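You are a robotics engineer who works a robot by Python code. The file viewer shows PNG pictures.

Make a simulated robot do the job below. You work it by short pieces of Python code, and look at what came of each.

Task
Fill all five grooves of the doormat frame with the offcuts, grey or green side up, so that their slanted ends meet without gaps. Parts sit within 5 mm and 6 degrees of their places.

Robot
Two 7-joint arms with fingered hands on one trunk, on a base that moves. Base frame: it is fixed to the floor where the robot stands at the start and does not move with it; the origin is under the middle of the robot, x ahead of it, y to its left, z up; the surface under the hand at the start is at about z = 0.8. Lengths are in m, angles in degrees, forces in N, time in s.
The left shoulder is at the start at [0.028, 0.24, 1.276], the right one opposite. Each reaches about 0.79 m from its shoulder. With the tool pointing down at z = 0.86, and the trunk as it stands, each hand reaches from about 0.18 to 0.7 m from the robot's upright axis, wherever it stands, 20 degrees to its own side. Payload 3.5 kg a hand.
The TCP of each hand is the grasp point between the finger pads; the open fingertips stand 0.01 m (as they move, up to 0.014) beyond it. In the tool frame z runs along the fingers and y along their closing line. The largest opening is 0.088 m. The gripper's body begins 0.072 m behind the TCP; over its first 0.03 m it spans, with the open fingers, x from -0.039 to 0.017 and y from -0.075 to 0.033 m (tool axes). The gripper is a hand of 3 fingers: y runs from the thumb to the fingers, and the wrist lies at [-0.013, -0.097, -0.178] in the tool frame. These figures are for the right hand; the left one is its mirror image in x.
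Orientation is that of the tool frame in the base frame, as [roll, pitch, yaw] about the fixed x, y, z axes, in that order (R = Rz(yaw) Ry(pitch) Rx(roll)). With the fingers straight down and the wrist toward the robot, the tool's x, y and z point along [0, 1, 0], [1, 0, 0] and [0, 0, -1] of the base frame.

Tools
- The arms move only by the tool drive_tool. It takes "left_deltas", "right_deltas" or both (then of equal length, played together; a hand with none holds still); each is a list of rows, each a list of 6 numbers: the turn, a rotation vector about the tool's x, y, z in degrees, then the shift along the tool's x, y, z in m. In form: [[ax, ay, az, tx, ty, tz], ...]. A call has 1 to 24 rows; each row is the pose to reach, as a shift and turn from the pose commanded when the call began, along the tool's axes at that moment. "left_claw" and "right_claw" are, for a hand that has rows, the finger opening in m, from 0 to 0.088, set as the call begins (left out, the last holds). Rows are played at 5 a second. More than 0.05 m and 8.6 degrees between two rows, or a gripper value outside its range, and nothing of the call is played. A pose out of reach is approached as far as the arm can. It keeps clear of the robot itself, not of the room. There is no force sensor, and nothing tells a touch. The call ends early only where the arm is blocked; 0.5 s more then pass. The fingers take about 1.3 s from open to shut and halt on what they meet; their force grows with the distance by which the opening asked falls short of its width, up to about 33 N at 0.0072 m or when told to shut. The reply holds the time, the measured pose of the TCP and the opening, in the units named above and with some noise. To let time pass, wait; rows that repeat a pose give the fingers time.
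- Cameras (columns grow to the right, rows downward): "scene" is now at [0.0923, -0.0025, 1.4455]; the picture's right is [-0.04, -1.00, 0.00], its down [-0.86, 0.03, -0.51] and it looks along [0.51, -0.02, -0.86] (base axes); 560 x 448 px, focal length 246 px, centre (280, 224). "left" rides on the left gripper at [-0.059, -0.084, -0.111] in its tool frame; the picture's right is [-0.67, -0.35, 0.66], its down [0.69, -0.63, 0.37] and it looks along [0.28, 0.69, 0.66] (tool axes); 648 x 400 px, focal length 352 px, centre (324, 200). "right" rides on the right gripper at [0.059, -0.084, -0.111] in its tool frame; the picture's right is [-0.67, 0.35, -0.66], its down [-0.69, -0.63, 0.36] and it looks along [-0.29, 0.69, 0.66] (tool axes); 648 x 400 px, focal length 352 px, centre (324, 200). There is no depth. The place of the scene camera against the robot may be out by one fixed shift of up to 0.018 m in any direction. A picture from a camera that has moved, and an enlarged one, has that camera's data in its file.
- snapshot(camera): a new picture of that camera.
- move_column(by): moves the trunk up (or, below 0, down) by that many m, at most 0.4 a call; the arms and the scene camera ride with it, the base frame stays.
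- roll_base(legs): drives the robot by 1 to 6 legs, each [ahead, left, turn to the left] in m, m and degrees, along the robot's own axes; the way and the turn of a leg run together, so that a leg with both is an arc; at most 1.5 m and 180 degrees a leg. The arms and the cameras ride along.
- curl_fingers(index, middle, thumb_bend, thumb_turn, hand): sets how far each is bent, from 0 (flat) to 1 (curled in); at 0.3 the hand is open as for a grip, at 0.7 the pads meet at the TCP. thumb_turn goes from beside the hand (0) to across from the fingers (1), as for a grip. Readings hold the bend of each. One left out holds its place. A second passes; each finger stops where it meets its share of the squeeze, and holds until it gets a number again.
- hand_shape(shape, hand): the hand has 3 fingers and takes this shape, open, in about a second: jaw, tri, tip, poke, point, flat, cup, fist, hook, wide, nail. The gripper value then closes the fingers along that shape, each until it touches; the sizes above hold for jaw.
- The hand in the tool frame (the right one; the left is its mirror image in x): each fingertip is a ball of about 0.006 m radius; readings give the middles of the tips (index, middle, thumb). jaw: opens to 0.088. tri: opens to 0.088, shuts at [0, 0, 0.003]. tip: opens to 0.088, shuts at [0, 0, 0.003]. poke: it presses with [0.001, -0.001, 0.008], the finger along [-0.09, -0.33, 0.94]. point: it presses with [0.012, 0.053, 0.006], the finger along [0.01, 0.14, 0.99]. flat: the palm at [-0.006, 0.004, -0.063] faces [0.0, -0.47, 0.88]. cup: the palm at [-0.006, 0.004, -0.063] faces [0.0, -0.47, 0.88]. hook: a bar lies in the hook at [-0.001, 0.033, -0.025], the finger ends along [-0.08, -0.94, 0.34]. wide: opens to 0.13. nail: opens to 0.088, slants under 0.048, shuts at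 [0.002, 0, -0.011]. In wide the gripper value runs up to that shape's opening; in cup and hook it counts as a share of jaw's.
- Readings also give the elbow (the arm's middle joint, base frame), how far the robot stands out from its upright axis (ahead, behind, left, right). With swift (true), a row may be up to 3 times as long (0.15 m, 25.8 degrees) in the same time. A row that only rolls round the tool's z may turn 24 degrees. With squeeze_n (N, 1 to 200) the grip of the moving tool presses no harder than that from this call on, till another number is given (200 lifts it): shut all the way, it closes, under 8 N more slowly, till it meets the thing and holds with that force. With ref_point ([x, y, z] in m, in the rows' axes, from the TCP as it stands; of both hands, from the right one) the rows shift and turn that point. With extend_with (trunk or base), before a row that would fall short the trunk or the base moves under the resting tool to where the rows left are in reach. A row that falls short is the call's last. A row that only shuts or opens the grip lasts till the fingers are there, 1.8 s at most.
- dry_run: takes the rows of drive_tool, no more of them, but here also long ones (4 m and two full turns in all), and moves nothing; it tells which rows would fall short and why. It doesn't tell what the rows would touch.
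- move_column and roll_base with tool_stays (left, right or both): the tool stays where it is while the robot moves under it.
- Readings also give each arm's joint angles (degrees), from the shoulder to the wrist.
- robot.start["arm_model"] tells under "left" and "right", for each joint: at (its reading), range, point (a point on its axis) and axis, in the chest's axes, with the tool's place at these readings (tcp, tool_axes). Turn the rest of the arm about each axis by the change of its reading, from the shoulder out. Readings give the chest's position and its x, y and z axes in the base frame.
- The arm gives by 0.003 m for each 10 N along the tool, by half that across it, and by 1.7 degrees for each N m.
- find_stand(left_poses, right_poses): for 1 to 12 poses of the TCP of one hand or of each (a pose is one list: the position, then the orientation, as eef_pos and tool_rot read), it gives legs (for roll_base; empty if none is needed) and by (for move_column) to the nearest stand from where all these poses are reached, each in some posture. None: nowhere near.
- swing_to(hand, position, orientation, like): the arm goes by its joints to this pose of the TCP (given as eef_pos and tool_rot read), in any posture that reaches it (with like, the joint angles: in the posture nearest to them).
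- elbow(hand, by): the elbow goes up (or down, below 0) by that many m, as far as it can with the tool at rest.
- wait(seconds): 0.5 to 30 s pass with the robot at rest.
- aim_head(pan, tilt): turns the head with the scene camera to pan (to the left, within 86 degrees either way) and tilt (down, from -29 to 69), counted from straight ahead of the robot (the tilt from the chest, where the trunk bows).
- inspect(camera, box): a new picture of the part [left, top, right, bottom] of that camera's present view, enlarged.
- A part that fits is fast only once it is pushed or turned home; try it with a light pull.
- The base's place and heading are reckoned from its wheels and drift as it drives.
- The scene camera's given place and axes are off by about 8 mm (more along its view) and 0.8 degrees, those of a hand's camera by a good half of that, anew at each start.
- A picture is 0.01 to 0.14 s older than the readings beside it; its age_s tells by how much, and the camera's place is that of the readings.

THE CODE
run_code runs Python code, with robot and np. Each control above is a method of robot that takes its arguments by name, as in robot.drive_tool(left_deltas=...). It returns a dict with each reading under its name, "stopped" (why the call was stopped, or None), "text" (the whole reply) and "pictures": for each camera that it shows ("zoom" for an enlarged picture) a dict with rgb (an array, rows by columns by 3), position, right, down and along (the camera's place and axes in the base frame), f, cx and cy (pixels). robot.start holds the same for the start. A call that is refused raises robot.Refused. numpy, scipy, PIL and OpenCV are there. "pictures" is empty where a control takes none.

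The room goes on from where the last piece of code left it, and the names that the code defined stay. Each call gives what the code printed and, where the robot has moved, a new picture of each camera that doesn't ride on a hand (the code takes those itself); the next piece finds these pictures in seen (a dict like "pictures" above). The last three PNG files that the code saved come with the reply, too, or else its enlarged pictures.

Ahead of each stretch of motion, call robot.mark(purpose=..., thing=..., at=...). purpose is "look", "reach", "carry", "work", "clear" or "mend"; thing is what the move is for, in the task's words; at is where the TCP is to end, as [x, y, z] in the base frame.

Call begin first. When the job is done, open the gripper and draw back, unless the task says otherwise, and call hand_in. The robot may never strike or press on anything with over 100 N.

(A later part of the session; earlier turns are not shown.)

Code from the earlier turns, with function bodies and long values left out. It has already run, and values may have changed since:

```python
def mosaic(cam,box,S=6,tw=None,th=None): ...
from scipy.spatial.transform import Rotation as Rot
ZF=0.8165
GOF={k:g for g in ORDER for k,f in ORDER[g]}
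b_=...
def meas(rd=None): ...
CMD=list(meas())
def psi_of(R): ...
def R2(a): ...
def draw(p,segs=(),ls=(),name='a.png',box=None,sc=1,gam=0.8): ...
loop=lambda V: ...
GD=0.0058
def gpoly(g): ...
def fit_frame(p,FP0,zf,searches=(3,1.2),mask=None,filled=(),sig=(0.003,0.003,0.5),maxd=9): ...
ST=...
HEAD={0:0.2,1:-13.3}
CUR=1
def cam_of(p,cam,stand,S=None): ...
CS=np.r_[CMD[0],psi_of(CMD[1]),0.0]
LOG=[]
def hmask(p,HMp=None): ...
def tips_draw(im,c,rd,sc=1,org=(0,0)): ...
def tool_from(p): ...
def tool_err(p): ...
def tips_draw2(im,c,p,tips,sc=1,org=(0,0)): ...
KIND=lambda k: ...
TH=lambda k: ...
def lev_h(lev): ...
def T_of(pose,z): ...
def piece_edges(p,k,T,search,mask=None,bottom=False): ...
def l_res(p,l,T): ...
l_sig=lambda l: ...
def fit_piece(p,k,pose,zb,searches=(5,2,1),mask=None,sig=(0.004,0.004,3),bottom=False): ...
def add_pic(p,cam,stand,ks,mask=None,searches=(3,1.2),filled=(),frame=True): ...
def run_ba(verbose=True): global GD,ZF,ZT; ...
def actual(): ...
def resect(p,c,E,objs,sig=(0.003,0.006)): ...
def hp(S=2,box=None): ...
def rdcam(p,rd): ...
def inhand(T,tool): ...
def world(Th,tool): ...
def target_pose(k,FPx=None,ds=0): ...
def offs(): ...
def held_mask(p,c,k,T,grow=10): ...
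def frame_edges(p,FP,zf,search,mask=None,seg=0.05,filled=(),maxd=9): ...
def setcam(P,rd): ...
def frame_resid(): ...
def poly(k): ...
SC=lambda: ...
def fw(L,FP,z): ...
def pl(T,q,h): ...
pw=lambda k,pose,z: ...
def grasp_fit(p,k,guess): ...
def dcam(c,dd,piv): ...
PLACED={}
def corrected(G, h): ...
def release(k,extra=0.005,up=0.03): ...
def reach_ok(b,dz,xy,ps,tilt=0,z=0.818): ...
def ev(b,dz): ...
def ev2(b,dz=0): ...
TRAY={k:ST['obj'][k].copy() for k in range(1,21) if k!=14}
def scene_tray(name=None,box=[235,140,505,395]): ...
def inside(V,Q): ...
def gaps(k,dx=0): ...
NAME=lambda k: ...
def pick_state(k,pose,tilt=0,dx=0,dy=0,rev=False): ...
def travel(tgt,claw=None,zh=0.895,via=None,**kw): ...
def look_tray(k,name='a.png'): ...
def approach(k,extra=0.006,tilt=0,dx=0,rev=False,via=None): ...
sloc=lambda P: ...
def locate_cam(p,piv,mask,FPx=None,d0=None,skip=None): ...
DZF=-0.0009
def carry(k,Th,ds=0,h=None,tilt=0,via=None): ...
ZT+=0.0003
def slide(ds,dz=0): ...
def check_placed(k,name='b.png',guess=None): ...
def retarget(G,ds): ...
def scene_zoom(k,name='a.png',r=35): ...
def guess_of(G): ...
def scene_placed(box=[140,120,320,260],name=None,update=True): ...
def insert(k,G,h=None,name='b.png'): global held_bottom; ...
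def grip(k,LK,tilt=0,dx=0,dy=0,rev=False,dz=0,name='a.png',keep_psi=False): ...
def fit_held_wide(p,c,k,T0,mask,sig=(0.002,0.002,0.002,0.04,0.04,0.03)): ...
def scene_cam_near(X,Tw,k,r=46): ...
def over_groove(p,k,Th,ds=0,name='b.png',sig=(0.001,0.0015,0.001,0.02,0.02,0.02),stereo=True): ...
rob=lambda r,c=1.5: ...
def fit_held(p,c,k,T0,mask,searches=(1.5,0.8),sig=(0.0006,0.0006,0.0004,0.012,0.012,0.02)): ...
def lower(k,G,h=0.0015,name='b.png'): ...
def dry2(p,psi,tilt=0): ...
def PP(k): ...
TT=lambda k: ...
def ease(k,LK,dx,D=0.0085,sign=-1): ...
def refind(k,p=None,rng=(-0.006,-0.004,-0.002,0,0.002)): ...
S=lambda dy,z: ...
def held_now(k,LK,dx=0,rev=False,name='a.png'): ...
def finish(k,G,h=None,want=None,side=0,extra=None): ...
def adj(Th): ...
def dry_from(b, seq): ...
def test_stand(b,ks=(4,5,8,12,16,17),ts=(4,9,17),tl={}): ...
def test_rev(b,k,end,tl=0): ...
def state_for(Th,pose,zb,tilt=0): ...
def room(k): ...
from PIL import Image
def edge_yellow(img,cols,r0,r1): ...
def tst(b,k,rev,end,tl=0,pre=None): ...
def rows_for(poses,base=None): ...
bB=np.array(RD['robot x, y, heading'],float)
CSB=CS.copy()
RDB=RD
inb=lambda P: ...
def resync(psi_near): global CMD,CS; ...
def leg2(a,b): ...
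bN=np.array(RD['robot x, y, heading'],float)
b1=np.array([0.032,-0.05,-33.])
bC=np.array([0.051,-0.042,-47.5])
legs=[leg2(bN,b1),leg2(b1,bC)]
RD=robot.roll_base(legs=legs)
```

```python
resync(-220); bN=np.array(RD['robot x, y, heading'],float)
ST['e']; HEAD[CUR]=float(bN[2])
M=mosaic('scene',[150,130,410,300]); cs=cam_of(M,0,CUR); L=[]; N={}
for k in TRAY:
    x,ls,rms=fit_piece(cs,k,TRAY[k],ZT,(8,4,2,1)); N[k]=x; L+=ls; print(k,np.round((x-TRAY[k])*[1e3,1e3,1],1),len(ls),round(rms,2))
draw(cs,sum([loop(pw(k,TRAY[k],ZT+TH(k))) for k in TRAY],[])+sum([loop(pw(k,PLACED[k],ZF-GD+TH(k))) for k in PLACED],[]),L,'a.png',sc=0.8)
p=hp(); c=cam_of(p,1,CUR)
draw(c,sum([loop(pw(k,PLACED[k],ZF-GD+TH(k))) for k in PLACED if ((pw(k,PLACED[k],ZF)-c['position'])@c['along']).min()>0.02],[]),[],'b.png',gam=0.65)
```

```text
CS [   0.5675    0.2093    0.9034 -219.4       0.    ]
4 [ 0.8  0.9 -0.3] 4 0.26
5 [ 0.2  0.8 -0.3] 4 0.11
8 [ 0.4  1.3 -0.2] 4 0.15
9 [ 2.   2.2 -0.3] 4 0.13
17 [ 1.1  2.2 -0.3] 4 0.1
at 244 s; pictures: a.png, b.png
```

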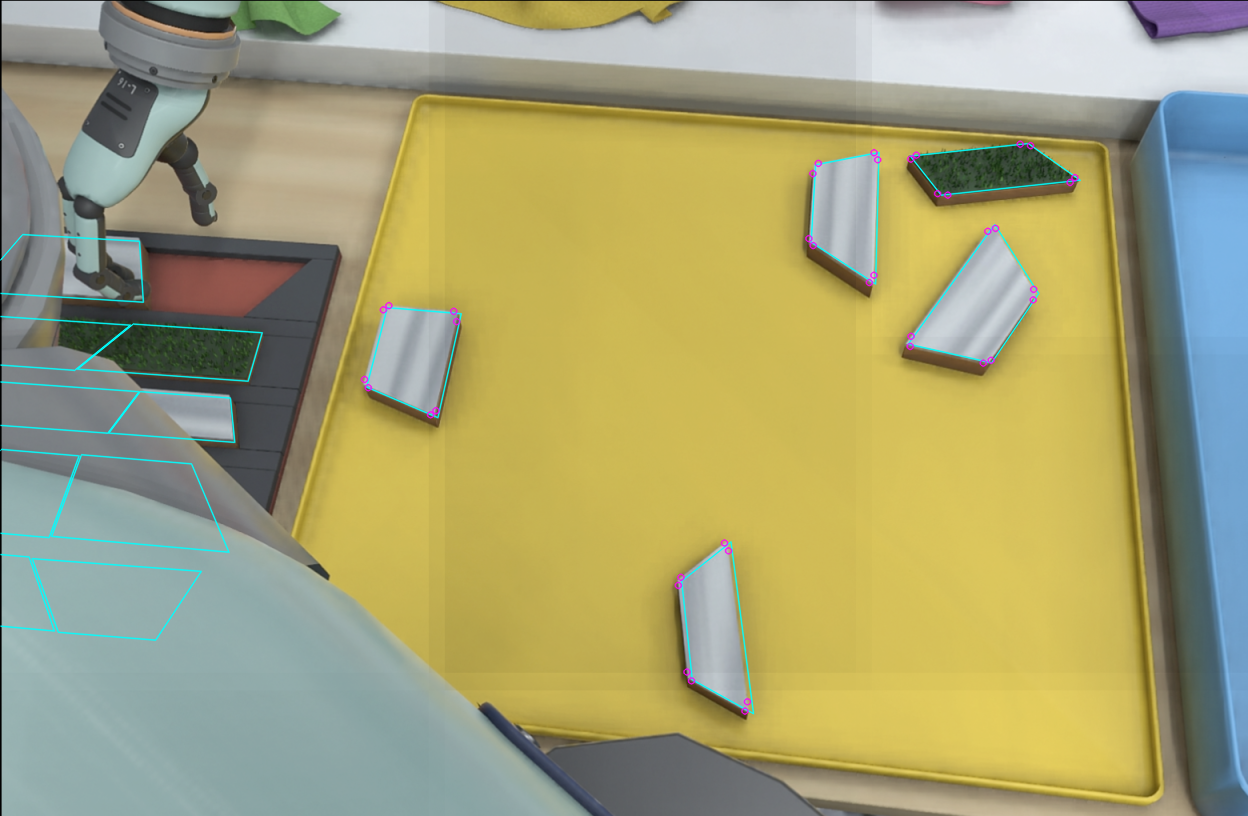

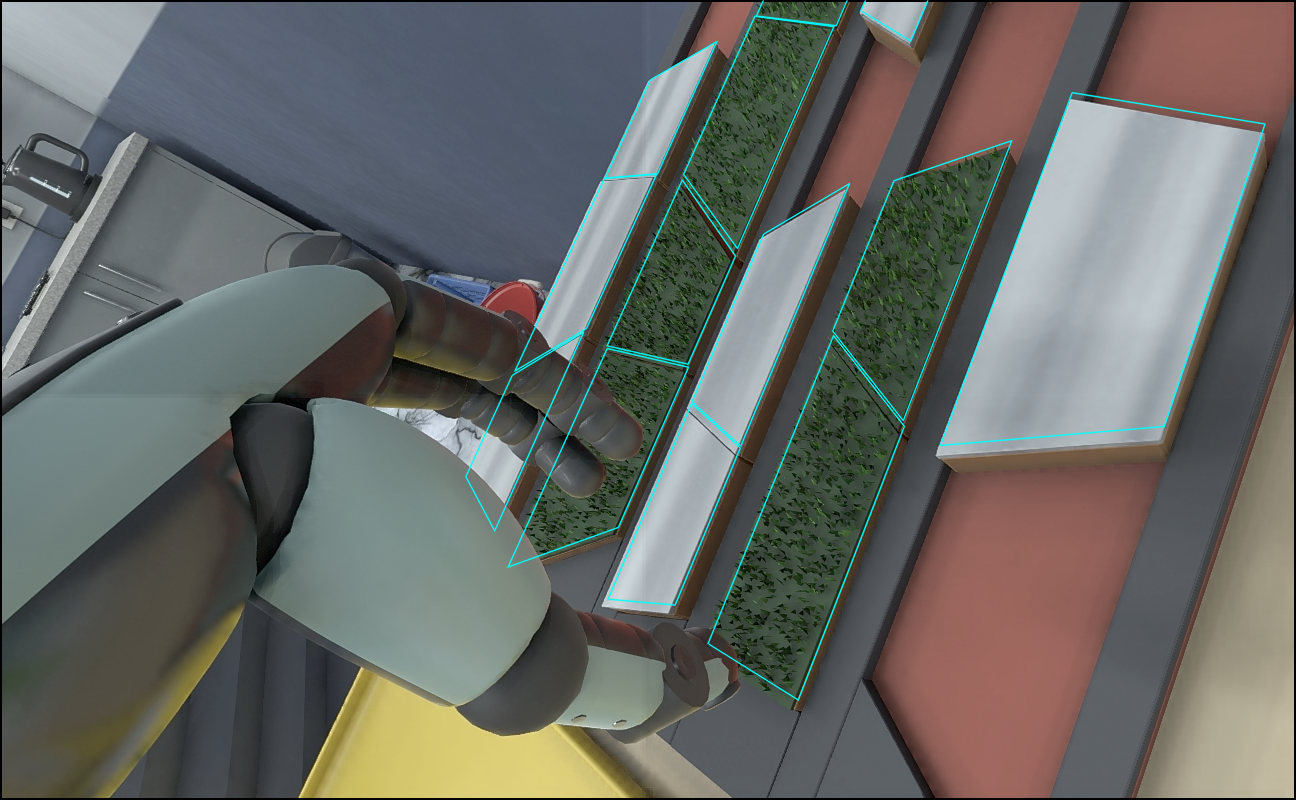

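```python
piv=p['tool'][0].copy(); hm=hmask(p); d=np.r_[0,0.004,DZF,0,0,0]
for it in range(3): cc,E,d=locate_cam(p,piv,hm,d0=d)
draw(cc,sum([loop(pw(k,PLACED[k],ZF-GD+TH(k))) for k in PLACED if ((pw(k,PLACED[k],ZF)-c['position'])@c['along']).min()>0.02],[]),E,'b.png',gam=0.65)
print(RDB['left_eef_pos'],RDB['robot x, y, heading'],CSB)
loc=lambda P,b:(np.array(P[:2])-b[:2])@R2(b[2])
print(loc(RDB['left_eef_pos'],bB),loc(RD['left_eef_pos'],bN),loc(CSB,bB))
print(ST['sh'],ST['e'])
```

```text
cam corr mm [ 0.2  3.3 -1.2] [-0.02 -0.09  0.26] sd [0.12 0.17 0.16] edges 10 ends [(1, 3), (1, 3), (0, 3), (0, 3)] medr 0.56 nb [(6, 0, -0.5), (6, 1, -0.7), (6, 3, 0.2), (7, 0, -0.2), (7, 1, -0.3), (7, 3, 0.0), (13, 0, -0.5), (13, 1, 0.3), (13, 3, 0.2), (18, 0, -0.1), (18, 2, 0.4), (19, 0, -0.1), (19, 1, 0.1), (19, 2, 0.2), (19, 3, 0.1), (2, 1, -0.4), (12, 0, -0.6), (12, 1, -0.4), (12, 3, -0.2), (3, 0, -0.0), (3, 1, 0.1), (3, 2, 0.3), (3, 3, 0.3)]
 cam corr mm [ 0.1  3.4 -1.2] [-0.05 -0.18  0.28] sd [0.13 0.17 0.16] edges 10 ends [(1, 3), (1, 3), (0, 3), (0, 3)] medr 0.55 nb [(6, 0, -0.5), (6, 1, -0.7), (6, 3, 0.2), (7, 0, -0.1), (7, 1, -0.4), (7, 3, 0.1), (13, 0, -0.5), (13, 1, 0.3), (13, 3, 0.2), (18, 0, -0.1), (18, 2, 0.3), (19, 0, -0.1), (19, 1, 0.1), (19, 2, 0.2), (19, 3, 0.0), (12, 0, -0.5), (12, 1, -0.4), (12, 3, -0.1), (3, 0, 0.0), (3, 1, 0.0), (3, 2, 0.2), (3, 3, 0.3)]
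 cam corr mm [ 0.   3.4 -1.1] [-0.07 -0.22  0.29] sd [0.12 0.17 0.16] edges 10 ends [(1, 3), (1, 3), (0, 3), (0, 3)] medr 0.55 nb [(6, 0, -0.5), (6, 1, -0.7), (6, 3, 0.2), (7, 0, -0.0), (7, 1, -0.4), (7, 3, 0.1), (13, 0, -0.5), (13, 1, 0.3), (13, 3, 0.2), (18, 0, -0.1), (18, 2, 0.3), (19, 0, -0.2), (19, 1, 0.2), (19, 2, 0.3), (19, 3, 0.0), (12, 0, -0.4), (12, 1, -0.4), (12, 3, -0.1), (3, 0, 0.0), (3, 1, 0.0), (3, 2, 0.2), (3, 3, 0.3)]
[0.4103, 0.4197, 0.904] [0.0908, -0.0663, -13.3] [   0.41177712    0.41952438    0.90083556 -188.70133509    0.        ]
[0.19912648 0.54646582] [0.2002415  0.54631492] [0.20060438 0.54663472]
[-0.00409951  0.00032613  0.0026035 ] [[ 0.00031634  0.00198404 -0.0029475  -0.00451888 -0.00204167  0.01953592]
 [ 0.00332882 -0.00158749 -0.0019549   0.00245387  0.00916109 -0.00002488]
 [ 0.0009976   0.00469556 -0.00156689 -0.00025194 -0.0002532   0.00296035]]
at 244 s; pictures: b.png
```

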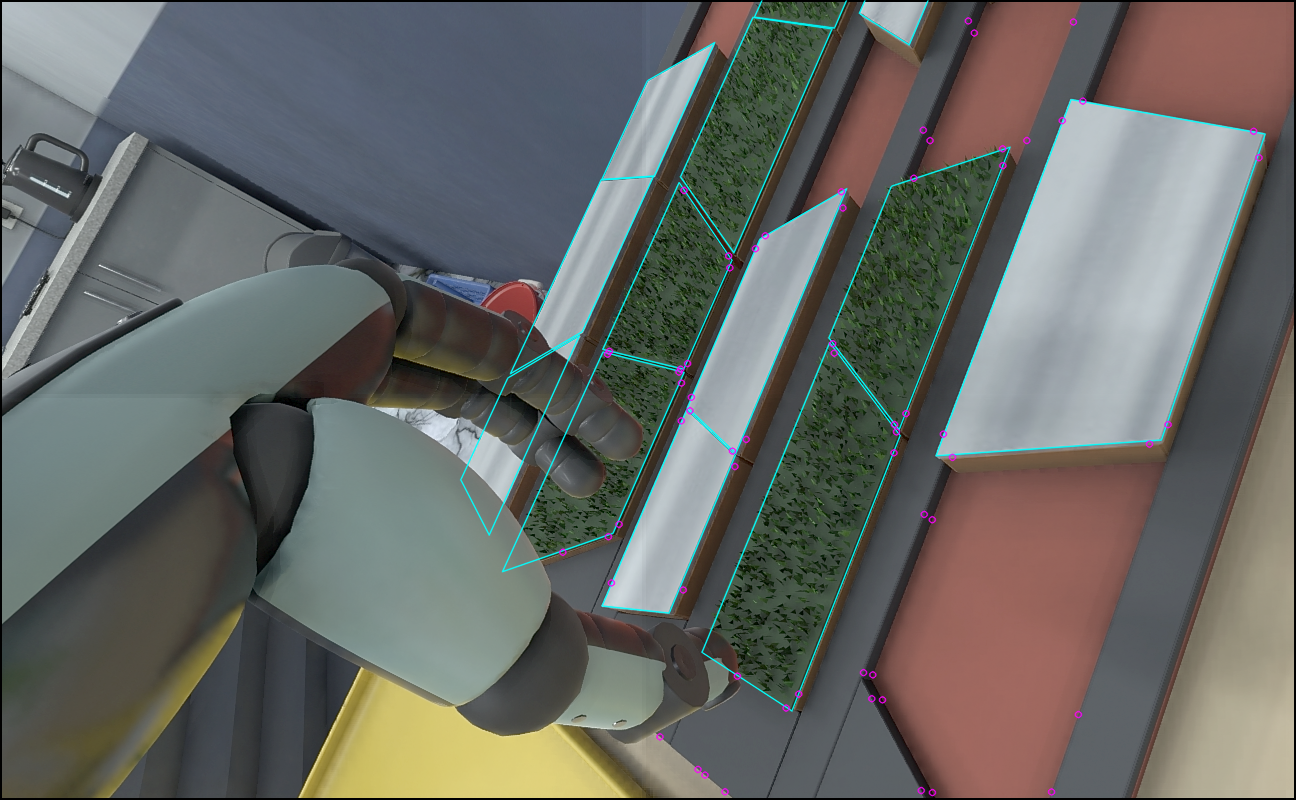

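```python
th=-0.33; tr=np.array([0.0008,-0.0024]); pv=piv[:2]
mv=lambda ps:np.r_[R2(th)@(ps[:2]-pv)+pv+tr,ps[2]+th]
SAVE=(np.array(ST['obj'][0]).copy(),dict(TRAY),dict(PLACED))
ST['obj'][0]=mv(np.array(ST['obj'][0]))
for D_ in (TRAY,PLACED):
    for k in D_: D_[k]=mv(D_[k])
dsc=np.mean([N[k][:2]-TRAY[k][:2] for k in TRAY],0); print('scene minus map',{k:np.round((N[k]-TRAY[k])*[1e3,1e3,1],1).tolist() for k in TRAY})
ST['sh']=ST['sh']-np.r_[R2(-HEAD[CUR])@dsc,0]
CMD[0]=CMD[0]-np.array([-0.001,0,0.002]); CS[:3]=CMD[0]
b=np.array(RD['robot x, y, heading'],float)
print({'9':tst(b,9,False,-8.9),'17r':tst(b,17,True,-188.9),'8r':tst(b,8,True,-188.9),'4r':tst(b,4,True,-188.9),'8':tst(b,8,False,-8.9),'4':tst(b,4,False,-8.9)})
for tl in (0,3,6,-3): print(tl,tst(b,5,True,-188.9,tl))
for k in (8,4,5,9,17): print(k,end=''); room(k)
```

```text
scene minus map {4: [2.3, 3.6, 0.1], 5: [2.3, 3.7, 0.0], 8: [2.4, 3.6, 0.1], 9: [2.0, 4.4, 0.0], 17: [2.0, 3.4, 0.0]}
{'9': 'ok', '17r': 'ok', '8r': 'ok', '4r': 'ok', '8': 'ok', '4': '7/4 is stretched 0.018*'}
0 ok
3 8/4 is stretched 0.009*
6 7/4 is stretched 0.006
-3 ok
8 room right/left mm [0.85 1.15]
4 room right/left mm [2.87 0.55]
5 room right/left mm [1.87 1.04]
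9 room right/left mm [1.53 1.94]
17 room right/left mm [2.07 1.82]
at 244 s; pictures: scene
```

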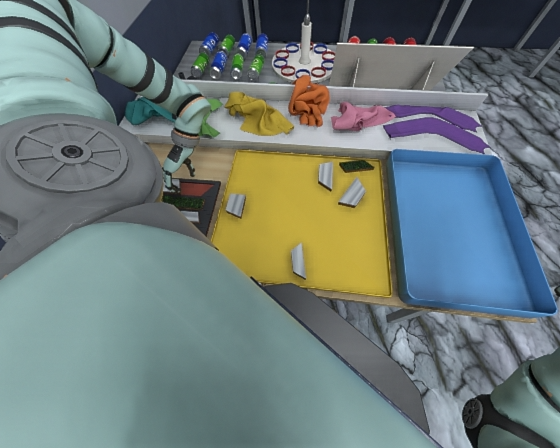

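```python
NEAR_REV=-188.9
LK=approach(8,rev=True)
```

```text
t 247.3 at [0.549, -0.2811, 0.8504] err mm [-0.  -0.4  2.6] deg [ 0.06  0.08 -0.11] open 0.0537 q [67.4, 38.8, -97.7, 51.5, -47.5, 52.7, 73.9] elb [0.5097, -0.0008, 1.1915] chest z 1.2745
 cam corr [-0.4 -0.3 -1. ] [ 0.02 -0.03 -0.01] off [-0.4 -0.7  1.6 -0.1  0. ] piece moved [0.  0.  0.1] [(0, 'gl'), (1, 'g'), (2, 'g'), (3, 'g')] 0
at 247 s; pictures: scene, a.png
```

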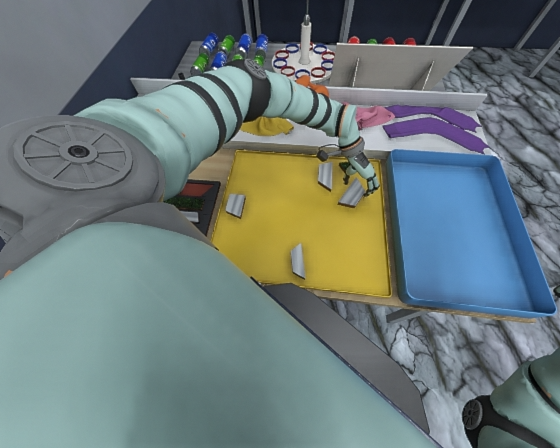

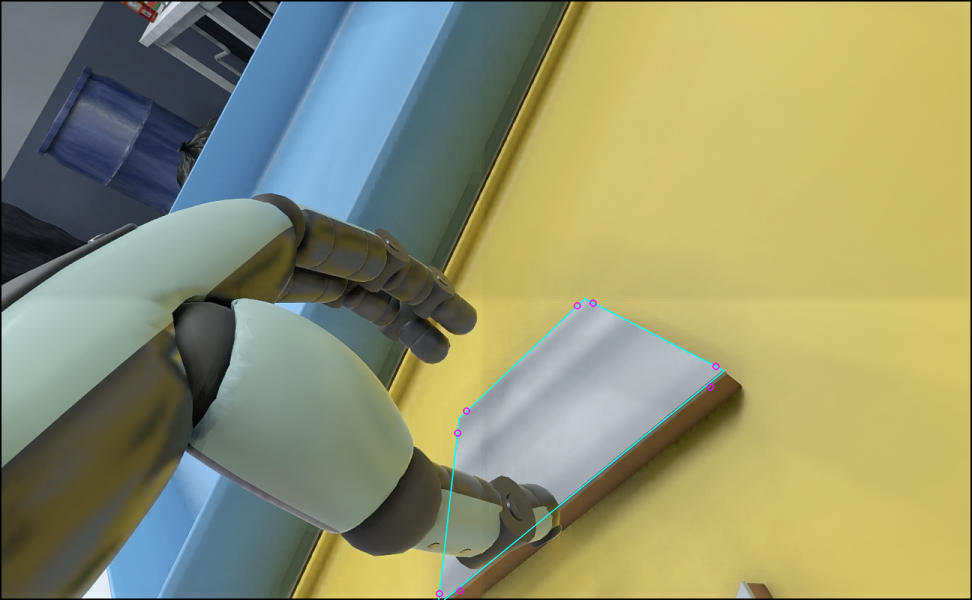

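```python
Th=adj(grip(8,LK,rev=True))
G=carry(8,Th,ds=-0.0003)
```

```text
t 249.9 at [0.5484, -0.28, 0.8227] err mm [-0.5 -0.   2.5] deg [ 0.11 -0.34  0.14] open 0.0424 q [64.3, 34.7, -96.7, 44.8, -47.1, 53.3, 70.5] elb [0.4944, -0.0115, 1.167] chest z 1.2745
 in hand mm [-0.4  0.8 14.2] yaw -179.74 [(0, 'gl', -0.03), (1, 'g', -0.49), (2, 'g', -1.29), (3, 'g', -0.62)]
t 254.1 at [0.6087, 0.2161, 0.8435] err mm [0.6 0.1 2.6] deg [-0.23 -0.17 -0.04] open 0.0423 q [50.9, 78.5, -111.4, 60.3, -67.5, 86.5, -22.5] elb [0.5138, 0.2138, 1.244] chest z 1.2758
 cam corr mm [-0.   0.8 -1.6] [-0.05  0.01 -0.19] sd [0.16 0.27 0.3 ] edges 1 ends [] medr 0.39 nb [(7, 0, 0.3), (7, 1, -0.1), (13, 0, 0.0), (13, 1, 0.3), (18, 0, 0.3), (18, 2, 0.4), (19, 0, 0.1), (19, 1, 0.1), (19, 2, 0.1), (12, 0, 0.1), (12, 1, -0.8), (12, 3, -0.1), (3, 0, 0.5), (3, 1, 0.0), (3, 2, 0.2), (3, 3, 0.0)]
 slip mm [ 0.03 -0.27  0.15] deg [-0.18 -0.15 -0.07] sd [0.14 0.22 0.21] [(0, 'gl', 0.02), (1, 'g', 0.01), (2, 'g', -0.01), (3, 'g', 0.01), (0, 'b', -0.22)] scene None
 piece-target(-0.3): along 0.33 across -0.53 mm, underside above rib 12.83 mm, yaw -0.31, tilt [ 0.1  -0.08] off [0.6 0.9 1. ]
at 254 s; pictures: scene, a.png, b.png
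```

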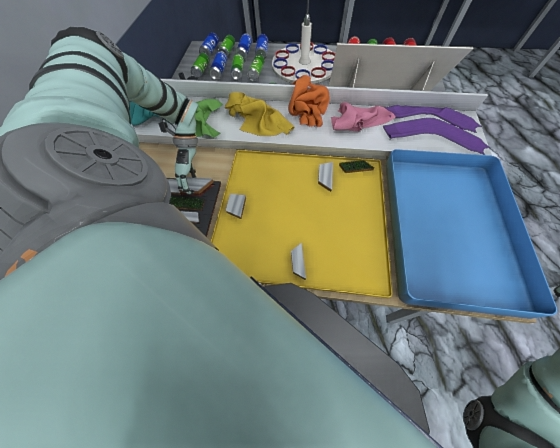

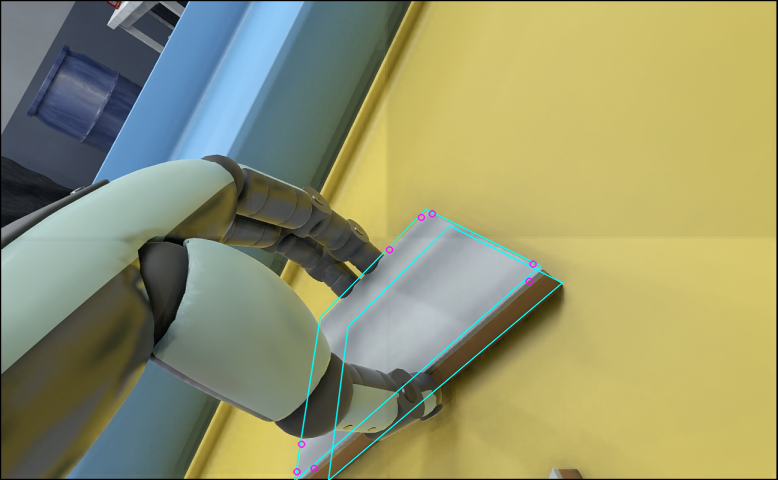

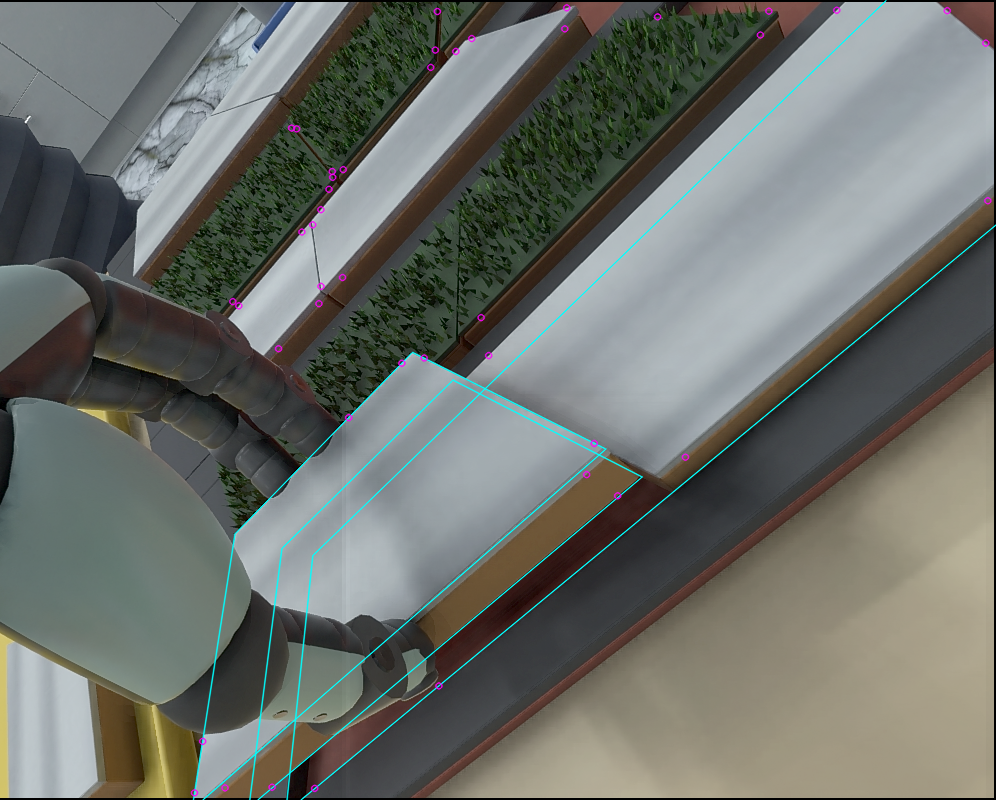

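```python
G=lower(8,retarget(G,-0.0002),h=0.002)
```

```text
cam corr mm [ 2.7  0.5 -0.3] [-0.09  0.04 -0.05] sd [0.51 0.38 0.42] edges 0 ends [] medr 0.74 nb [(6, 1, -0.9), (7, 0, 0.4), (7, 1, 0.1), (13, 0, -0.0), (18, 0, 0.4), (18, 2, 0.4), (19, 0, 0.1), (19, 2, 0.2), (12, 0, 0.0), (12, 1, -0.7), (12, 3, -0.3), (3, 0, 0.5), (3, 2, 0.3), (3, 3, -0.3)]
 slip mm [-0.18  0.31 -0.26] deg [0.33 0.35 0.17] sd [0.13 0.21 0.2 ] [(0, 'gl', 0.01), (1, 'g', 0.0), (2, 'g', -0.0), (3, 'g', 0.0), (0, 'b', -0.14)] scene None
 piece-target(-0.2): along 0.42 across 0.49 mm, underside above rib 1.54 mm, yaw 0.50, tilt [-0.3   0.38] off [0.5 1.5 0.8]
at 255 s; pictures: scene, b.png
```

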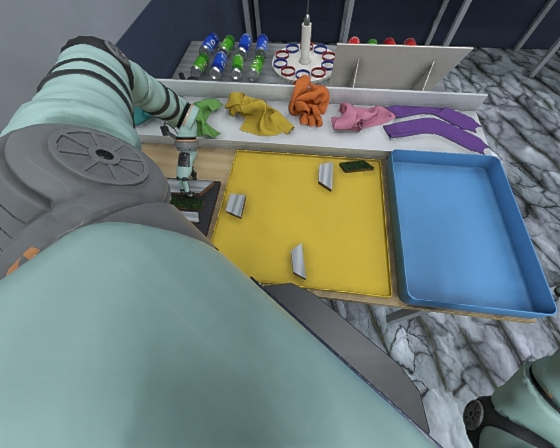

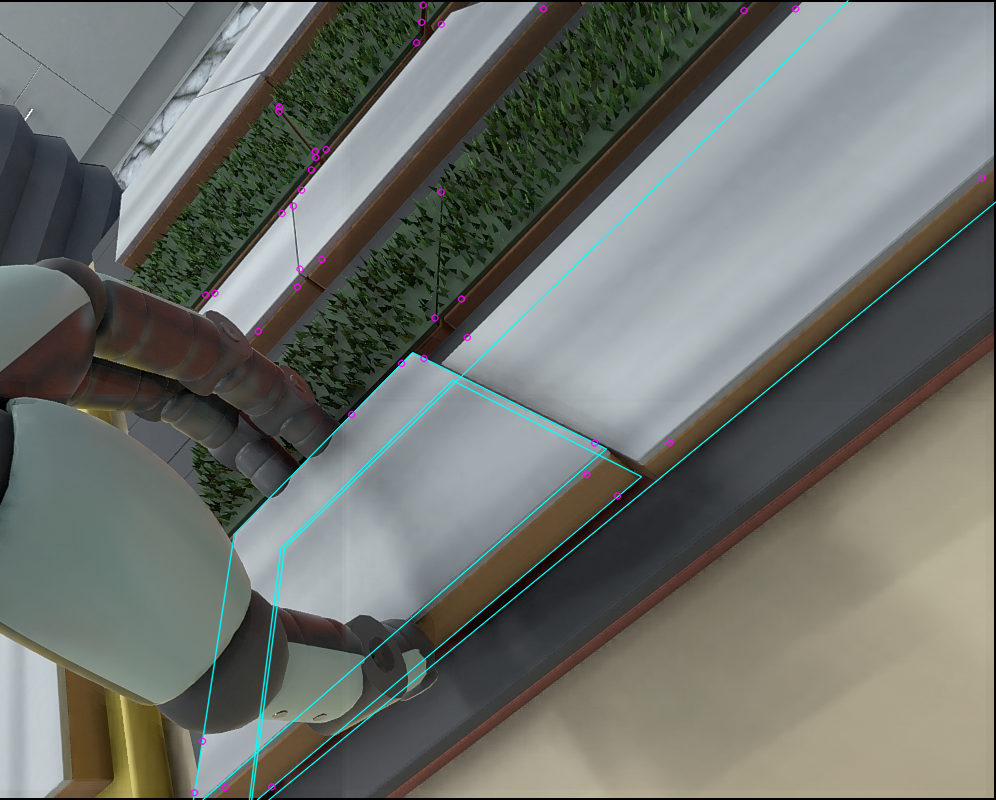

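```python
z=mosaic('scene',[165,165,230,215]); cs=cam_of(z,0,CUR); FPx=ST['obj'][0]
mk=held_mask(z,cs,8,G['Tw'],3)
x,E,rms=fit_frame(cs,FPx,ZF,(3,1.2),mk,list(PLACED),sig=(0.003,0.003,0.05)); print(np.round((x-FPx)*[1e3,1e3,1],2),[(l['g'],l['i'],l['lev']) for l in E],rms)
sh=np.r_[FPx[:2]-x[:2],0]; cs['position']=cs['position']+sh
ls=piece_edges(cs,8,G['Tw'],2); print([(l['i'],l['lev'],np.round(l_res(cs,l,G['Tw']),2)) for l in ls])
draw(cs,loop(fw(gpoly(GOF[8]),FPx,ZF))+loop(pl(G['Tw'],poly(8),TH(8))),ls+E,'a.png',gam=0.6,sc=2.2)
Image.fromarray((255*(z['rgb']/255.)**0.6).astype('uint8')).resize((z['rgb'].shape[1]*3,z['rgb'].shape[0]*3),Image.BICUBIC).save('b.png')
```

```text
[-0.4   0.06  0.02] [(0, 0, 't'), (0, 0, 't')] 0.06208163188573657
[(0, 'g', array([-1.04, -0.56])), (3, 'gl', array([1.74, 1.82]))]
at 255 s; pictures: a.png, b.png
```

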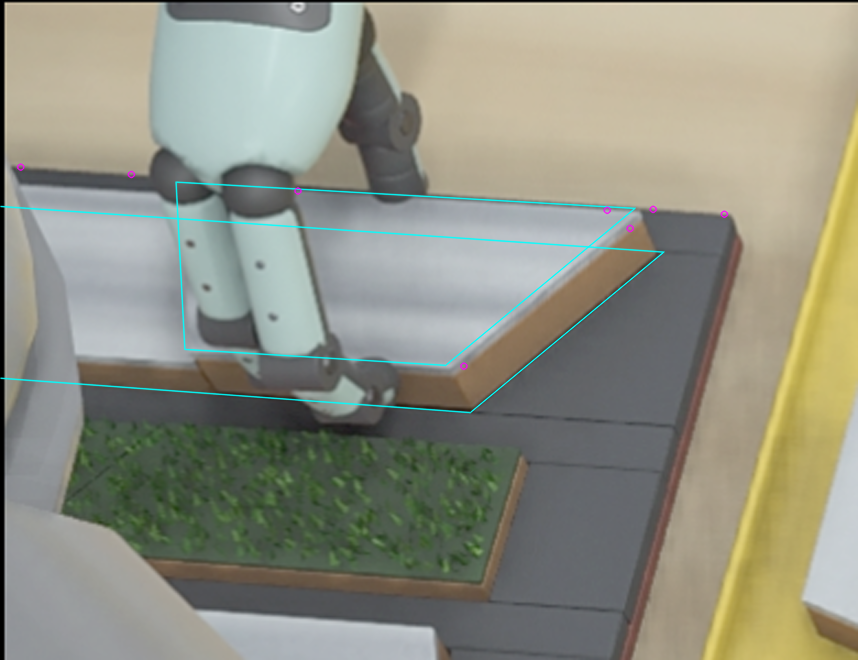

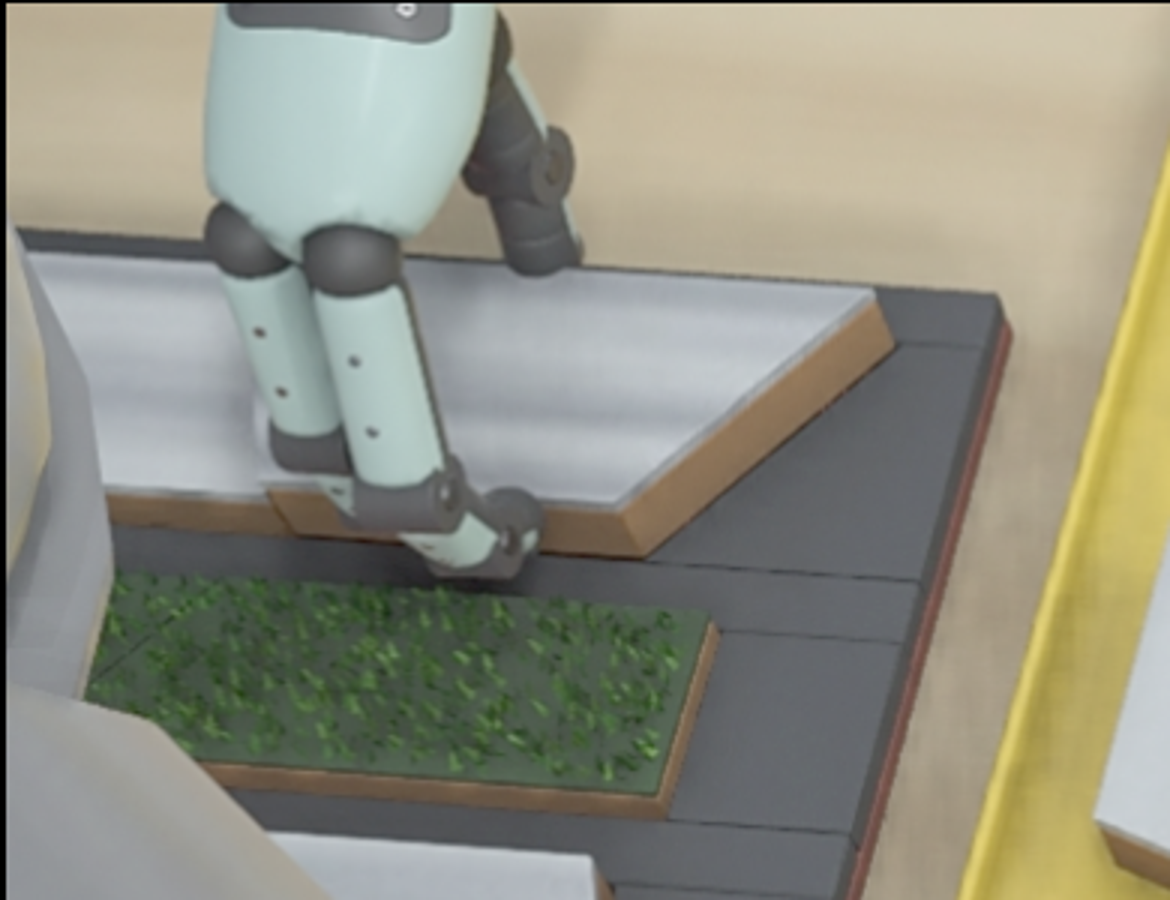

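```python
G=retarget(G,0.0008); G['err'][3]*=0.6; G['err'][2]-=0.0003
finish(8,G)
scene_zoom(8,'a.png')
```

```text
cam corr mm [ 1.8  1.3 -0.1] [-0.12 -0.14 -0.1 ] sd [0.47 0.35 0.32] edges 1 ends [(0, 3)] medr 0.46 nb [(6, 0, 0.0), (6, 1, -1.0), (7, 0, 0.2), (7, 1, 0.0), (13, 0, 0.1), (18, 0, 0.3), (18, 2, 0.6), (19, 0, 0.2), (19, 2, 0.1), (12, 0, 0.0), (12, 1, -0.8), (12, 3, -0.2), (3, 0, 0.6), (3, 2, 0.3), (3, 3, -0.2)]
 slip mm [-0.08 -0.39  0.42] deg [ 0.31 -0.81 -0.43] sd [0.14 0.24 0.22] [(0, 'gl', 0.0), (1, 'g', -0.0), (2, 'g', 0.0), (3, 'g', -0.0)] scene None
 piece-target(0.0): along 0.64 across -0.62 mm, underside above rib -1.33 mm, yaw -0.38, tilt [0.42 0.81] off [0.8 1.4 2. ]
Traceback (most recent call last):
  File "code128", line 2, in <module>
    finish(8,G)
    ~~~~~~^^^^^
  File "code85", line 4, in finish
    assert G2['err'][2]<(-0.0009 if k in green else -0.0018) and abs(G2['loc'][1])<0.0013,'not in'
           ^^^^^^^^^^^^^^^^^^^^^^^^^^^^^^^^^^^^^^^^^^^^^^^^^^^^^^^^^^^^^^^^^^^^^^^^^^^^^^
AssertionError: not in
at 256 s; pictures: scene, c.png
```

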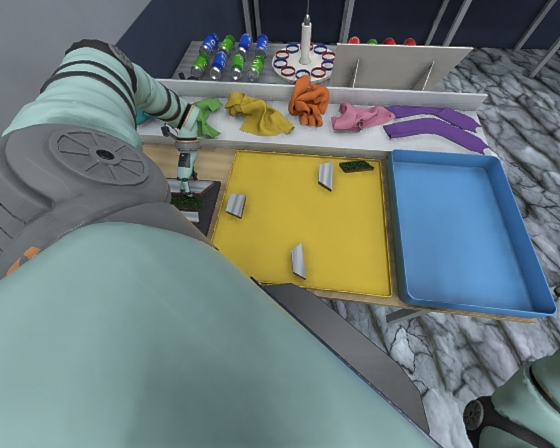

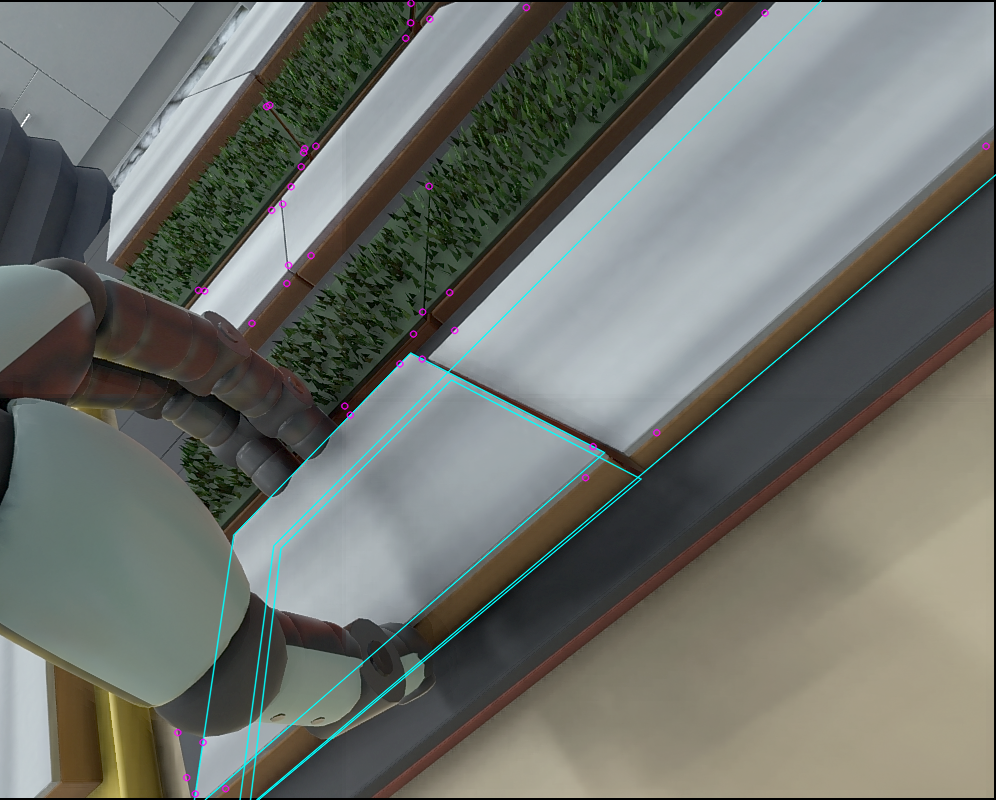

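```python
z=mosaic('scene',[165,165,230,215])
Image.fromarray((255*(z['rgb']/255.)**0.6).astype('uint8')).resize((z['rgb'].shape[1]*3,z['rgb'].shape[0]*3),Image.BICUBIC).save('b.png')
z=mosaic('left',[230,160,500,400],S=4); Image.fromarray((255*(z['rgb']/255.)**0.6).astype('uint8')).save('a.png')
print(CS,RD['left_eef_pos'],RD['left_tool_rot'],RD['left_opening'],RD['left_fingertips'])
for s_,r_ in LOG[-4:]: print(np.round(s_,4),r_['left_eef_pos'],r_['left_tool_rot'],r_['left_opening'],r_['left_fingertips'])
```

```text
[   0.60811692    0.21630285    0.82556337 -189.24611047    0.        ] [0.6071, 0.2164, 0.8277] [179.8, -0.3, -99.2] 0.0428 [[-0.0054, 0.0266, 0.002], [0.009, 0.0267, 0.0041], [0.0015, -0.0288, 0.0016]]
[   0.5489   -0.28      0.8202 -128.8425    0.    ] [0.5484, -0.28, 0.8227] [-179.7, -0.2, -38.7] 0.0424 [[-0.0054, 0.0266, 0.002], [0.0089, 0.0278, 0.0025], [-0.0002, -0.0288, 0.0029]]
[   0.6081    0.216     0.8409 -189.2547    0.    ] [0.6087, 0.2161, 0.8435] [-179.8, -0.2, -99.3] 0.0423 [[-0.0054, 0.0266, 0.002], [0.0089, 0.0278, 0.0025], [-0.0001, -0.0289, 0.0017]]
[   0.6075    0.2158    0.8301 -188.9448    0.    ] [0.6053, 0.2168, 0.8312] [-179.9, -0.2, -98.8] 0.0424 [[-0.0054, 0.0266, 0.002], [0.0089, 0.0278, 0.0025], [-0.0001, -0.0289, 0.0017]]
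[   0.6081    0.2163    0.8256 -189.2461    0.    ] [0.6071, 0.2164, 0.8277] [179.8, -0.3, -99.2] 0.0428 [[-0.0054, 0.0266, 0.002], [0.009, 0.0267, 0.0041], [0.0015, -0.0288, 0.0016]]
at 256 s; pictures: b.png, a.png
```

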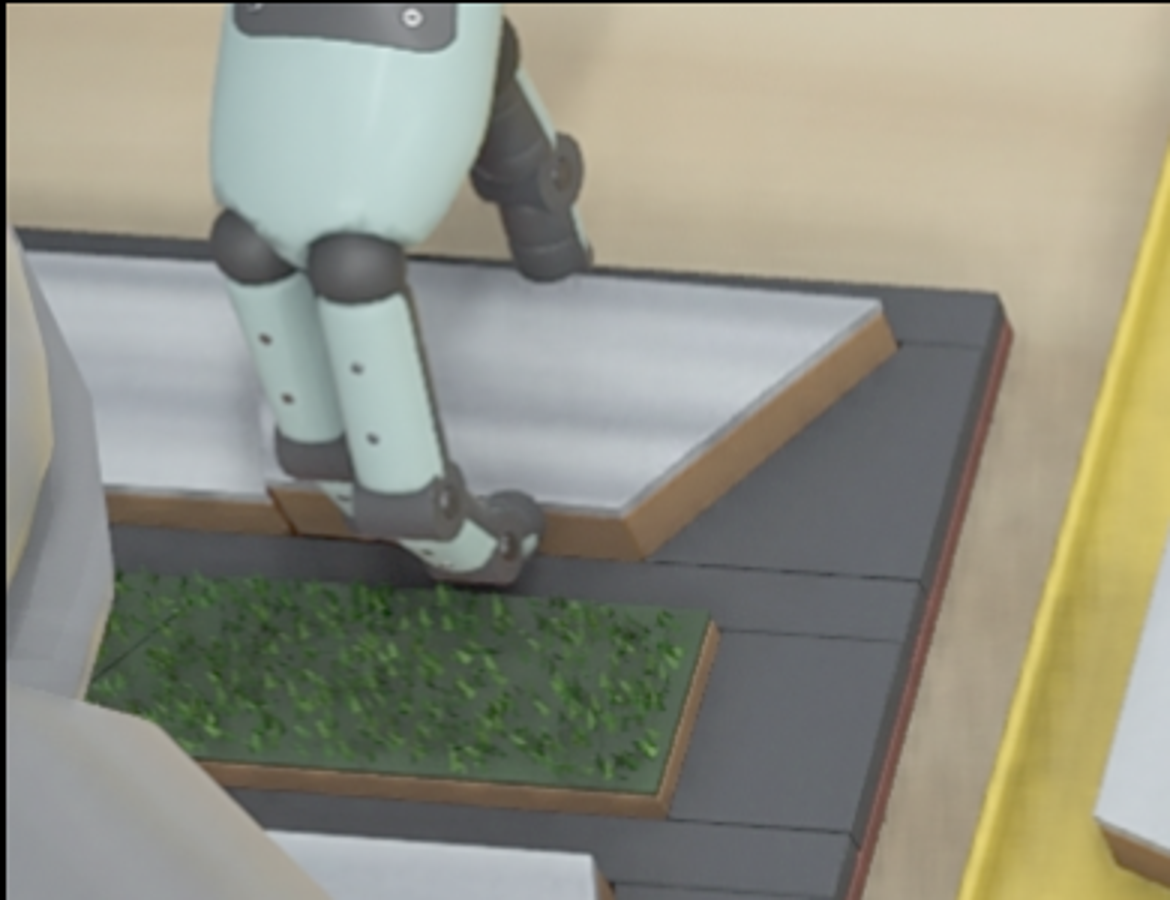

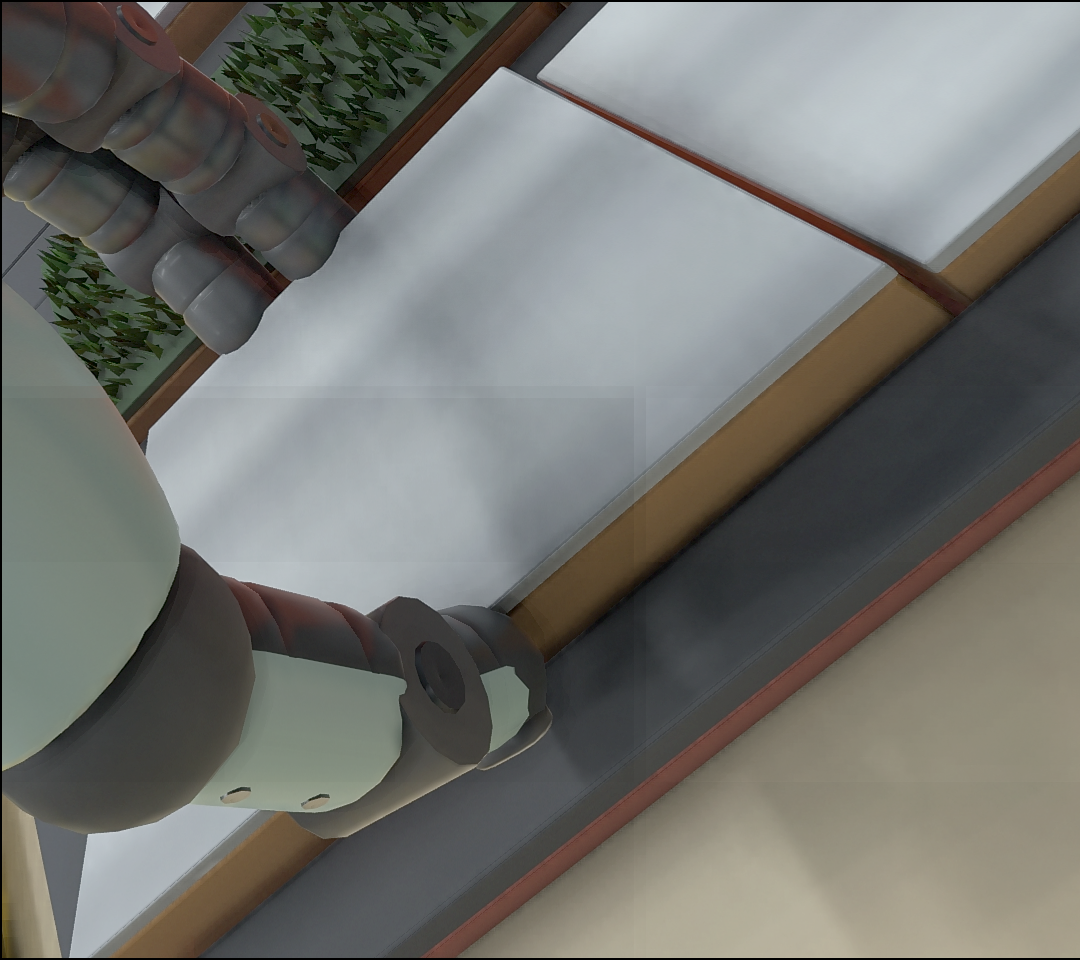

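```python
def edges_in_hand(p,k,Th):
    c=cam_of(p,1,CUR); T=world(Th,p['tool']); ls=piece_edges(c,k,T,1.5,hmask(p)); return [(l['i'],l['lev'],np.round(l_res(c,l,T),2).tolist()) for l in ls]
p1=hp()
print(edges_in_hand(G['p'],8,G['Th'])); print(edges_in_hand(p1,8,G['Th']))
for pp_ in (G['p'],p1):
    c=cam_of(pp_,1,CUR); T0=world(G['Th'],pp_['tool']); piv=T0[0]
    cc,E,dd=locate_cam(pp_,piv,hmask(pp_)|held_mask(pp_,c,8,T0),d0=np.r_[(np.array([0.6083,0.2172,0]) -pp_['tool'][0])[:2],DZF,0,0,0])
    Tw=(piv+dd[:3],Rot.from_rotvec(dd[3:]).as_matrix()@T0[1]); V=pl(Tw,poly(8),0); FPx=ST['obj'][0]
    print(np.round(np.c_[(V[:,:2]-FPx[:2])@R2(FPx[2]),V[:,2]-ZF]*1e3,2).tolist())
print(np.round(gpoly(0)*1e3,2).tolist()); print(np.round((pw(19,PLACED[19],0)[:,:2]-FPx[:2])@R2(FPx[2])*1e3,2).tolist()); print(np.round(gpoly(1)*1e3,2).tolist())
a=G['p']['rgb'][300:800,450:1000]; b_=p1['rgb'][300:800,450:1000]
Image.fromarray((255*(np.hstack([a,b_])/255.)**0.55).astype('uint8')).resize((1760,800),Image.BICUBIC).save('a.png')
```

```text
[(0, 'gl', [0.01, 0.02]), (1, 'g', [0.0, -0.0]), (2, 'g', [0.02, -0.02]), (3, 'g', [-0.02, 0.02])]
[(0, 'gl', [0.29, 0.36]), (1, 'g', [-0.73, -0.28]), (2, 'g', [0.31, 0.16]), (3, 'g', [-0.28, -0.29])]
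 cam corr mm [ 2.9  0.6 -0.2] [-0.11  0.03 -0.01] sd [0.5  0.38 0.43] edges 0 ends [] medr 0.75 nb [(6, 1, -0.8), (7, 0, 0.4), (7, 1, 0.1), (13, 0, -0.0), (18, 0, 0.4), (18, 2, 0.4), (19, 0, 0.2), (19, 2, 0.2), (12, 0, 0.0), (12, 1, -0.7), (12, 3, -0.3), (3, 0, 0.5), (3, 2, 0.3), (3, 3, -0.3)]
[[18.06, -285.08, 1.84], [132.12, -284.0, 1.21], [114.68, -235.65, 1.62], [51.56, -236.24, 1.96]]
 cam corr mm [ 1.9  1.4 -0. ] [-0.13 -0.15 -0.08] sd [0.47 0.36 0.32] edges 1 ends [(0, 3)] medr 0.5 nb [(6, 0, 0.0), (6, 1, -0.9), (7, 0, 0.2), (7, 1, 0.0), (13, 0, 0.1), (18, 0, 0.3), (18, 2, 0.6), (19, 0, 0.2), (19, 2, 0.1), (12, 0, 0.0), (12, 1, -0.9), (12, 3, -0.2), (3, 0, 0.6), (3, 2, 0.3), (3, 3, -0.2)]
[[18.32, -285.23, -1.46], [132.38, -285.08, -2.26], [115.34, -236.58, -1.72], [52.22, -236.67, -1.28]]
Traceback (most recent call last):
  File "code130", line 10, in <module>
    print(np.round(gpoly(0)*1e3,2).tolist()); print(np.round((pw(19,PLACED[19],0)[:,:2]-FPx[:2])@R2(FPx[2])*1e3,2).tolist()); print(np.round(gpoly(1)*1e3,2).tolist())
                   ~~~~~^^^
  File "code21", line 4, in gpoly
    w=GW[g]+0.0017; a,b=GE[g]
      ~~^^^
KeyError: 0
at 256 s; pictures: 2466_zoom.png, 2467_zoom.png, 2468_zoom.png
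```

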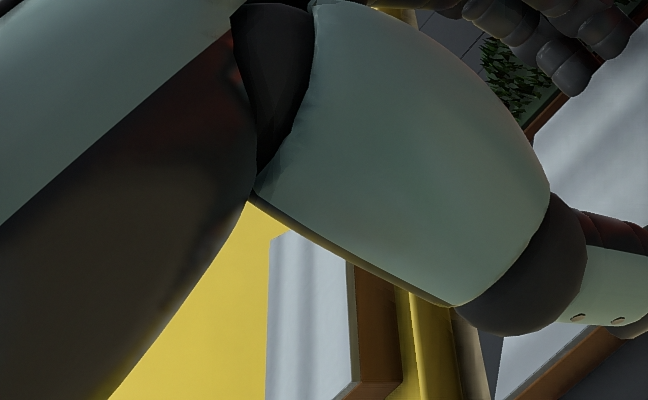

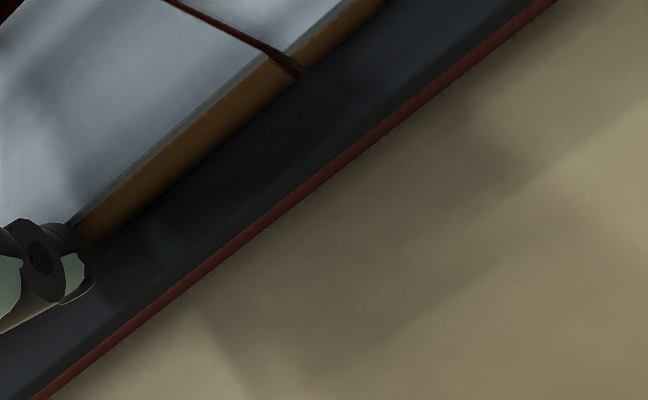

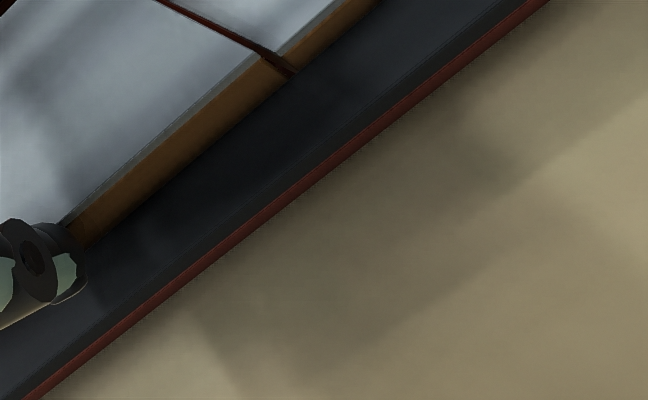

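```python
release(8,extra=0.003); p=check_placed(8,'c.png',guess=target_pose(8,ds=0.0005))
z=mosaic('scene',[165,165,230,215])
Image.fromarray((255*(z['rgb']/255.)**0.6).astype('uint8')).resize((z['rgb'].shape[1]*3,z['rgb'].shape[0]*3),Image.BICUBIC).save('b.png')
```

```text
t 258.0 at [0.6076, 0.2165, 0.858] err mm [-0.5  0.2  2.4] deg [-0.2   0.03 -0.05] open 0.0513 q [52.6, 80.8, -111.5, 62.9, -69.0, 87.5, -21.9] elb [0.5134, 0.2175, 1.2527] chest z 1.2758
 cam corr mm [ 0.8  0.4 -2. ] [-0.04 -0.14 -0.15] sd [0.26 0.2  0.17] edges 2 ends [(0, 3)] medr 0.5 nb [(6, 0, -0.4), (6, 3, 0.2), (7, 0, 0.3), (7, 1, -0.2), (13, 0, -0.3), (13, 1, 0.4), (18, 0, 0.2), (18, 2, 0.3), (19, 0, -0.1), (19, 1, 0.1), (19, 2, 0.3), (19, 3, -0.0), (12, 0, -0.1), (12, 1, -0.8), (12, 3, 0.0), (3, 0, 0.3), (3, 1, 0.1), (3, 2, 0.2), (3, 3, 0.1)]
 PLACED 8 along/across mm [ 0.16 -0.29] dz 0.21 yaw -0.16 [(0, 'gl', [0.02, 0.05]), (1, 'g', [0.03, -0.0]), (2, 'g', [0.06, -0.03]), (3, 'g', [-0.02, 0.05])]
at 258 s; pictures: scene, c.png, b.png
```

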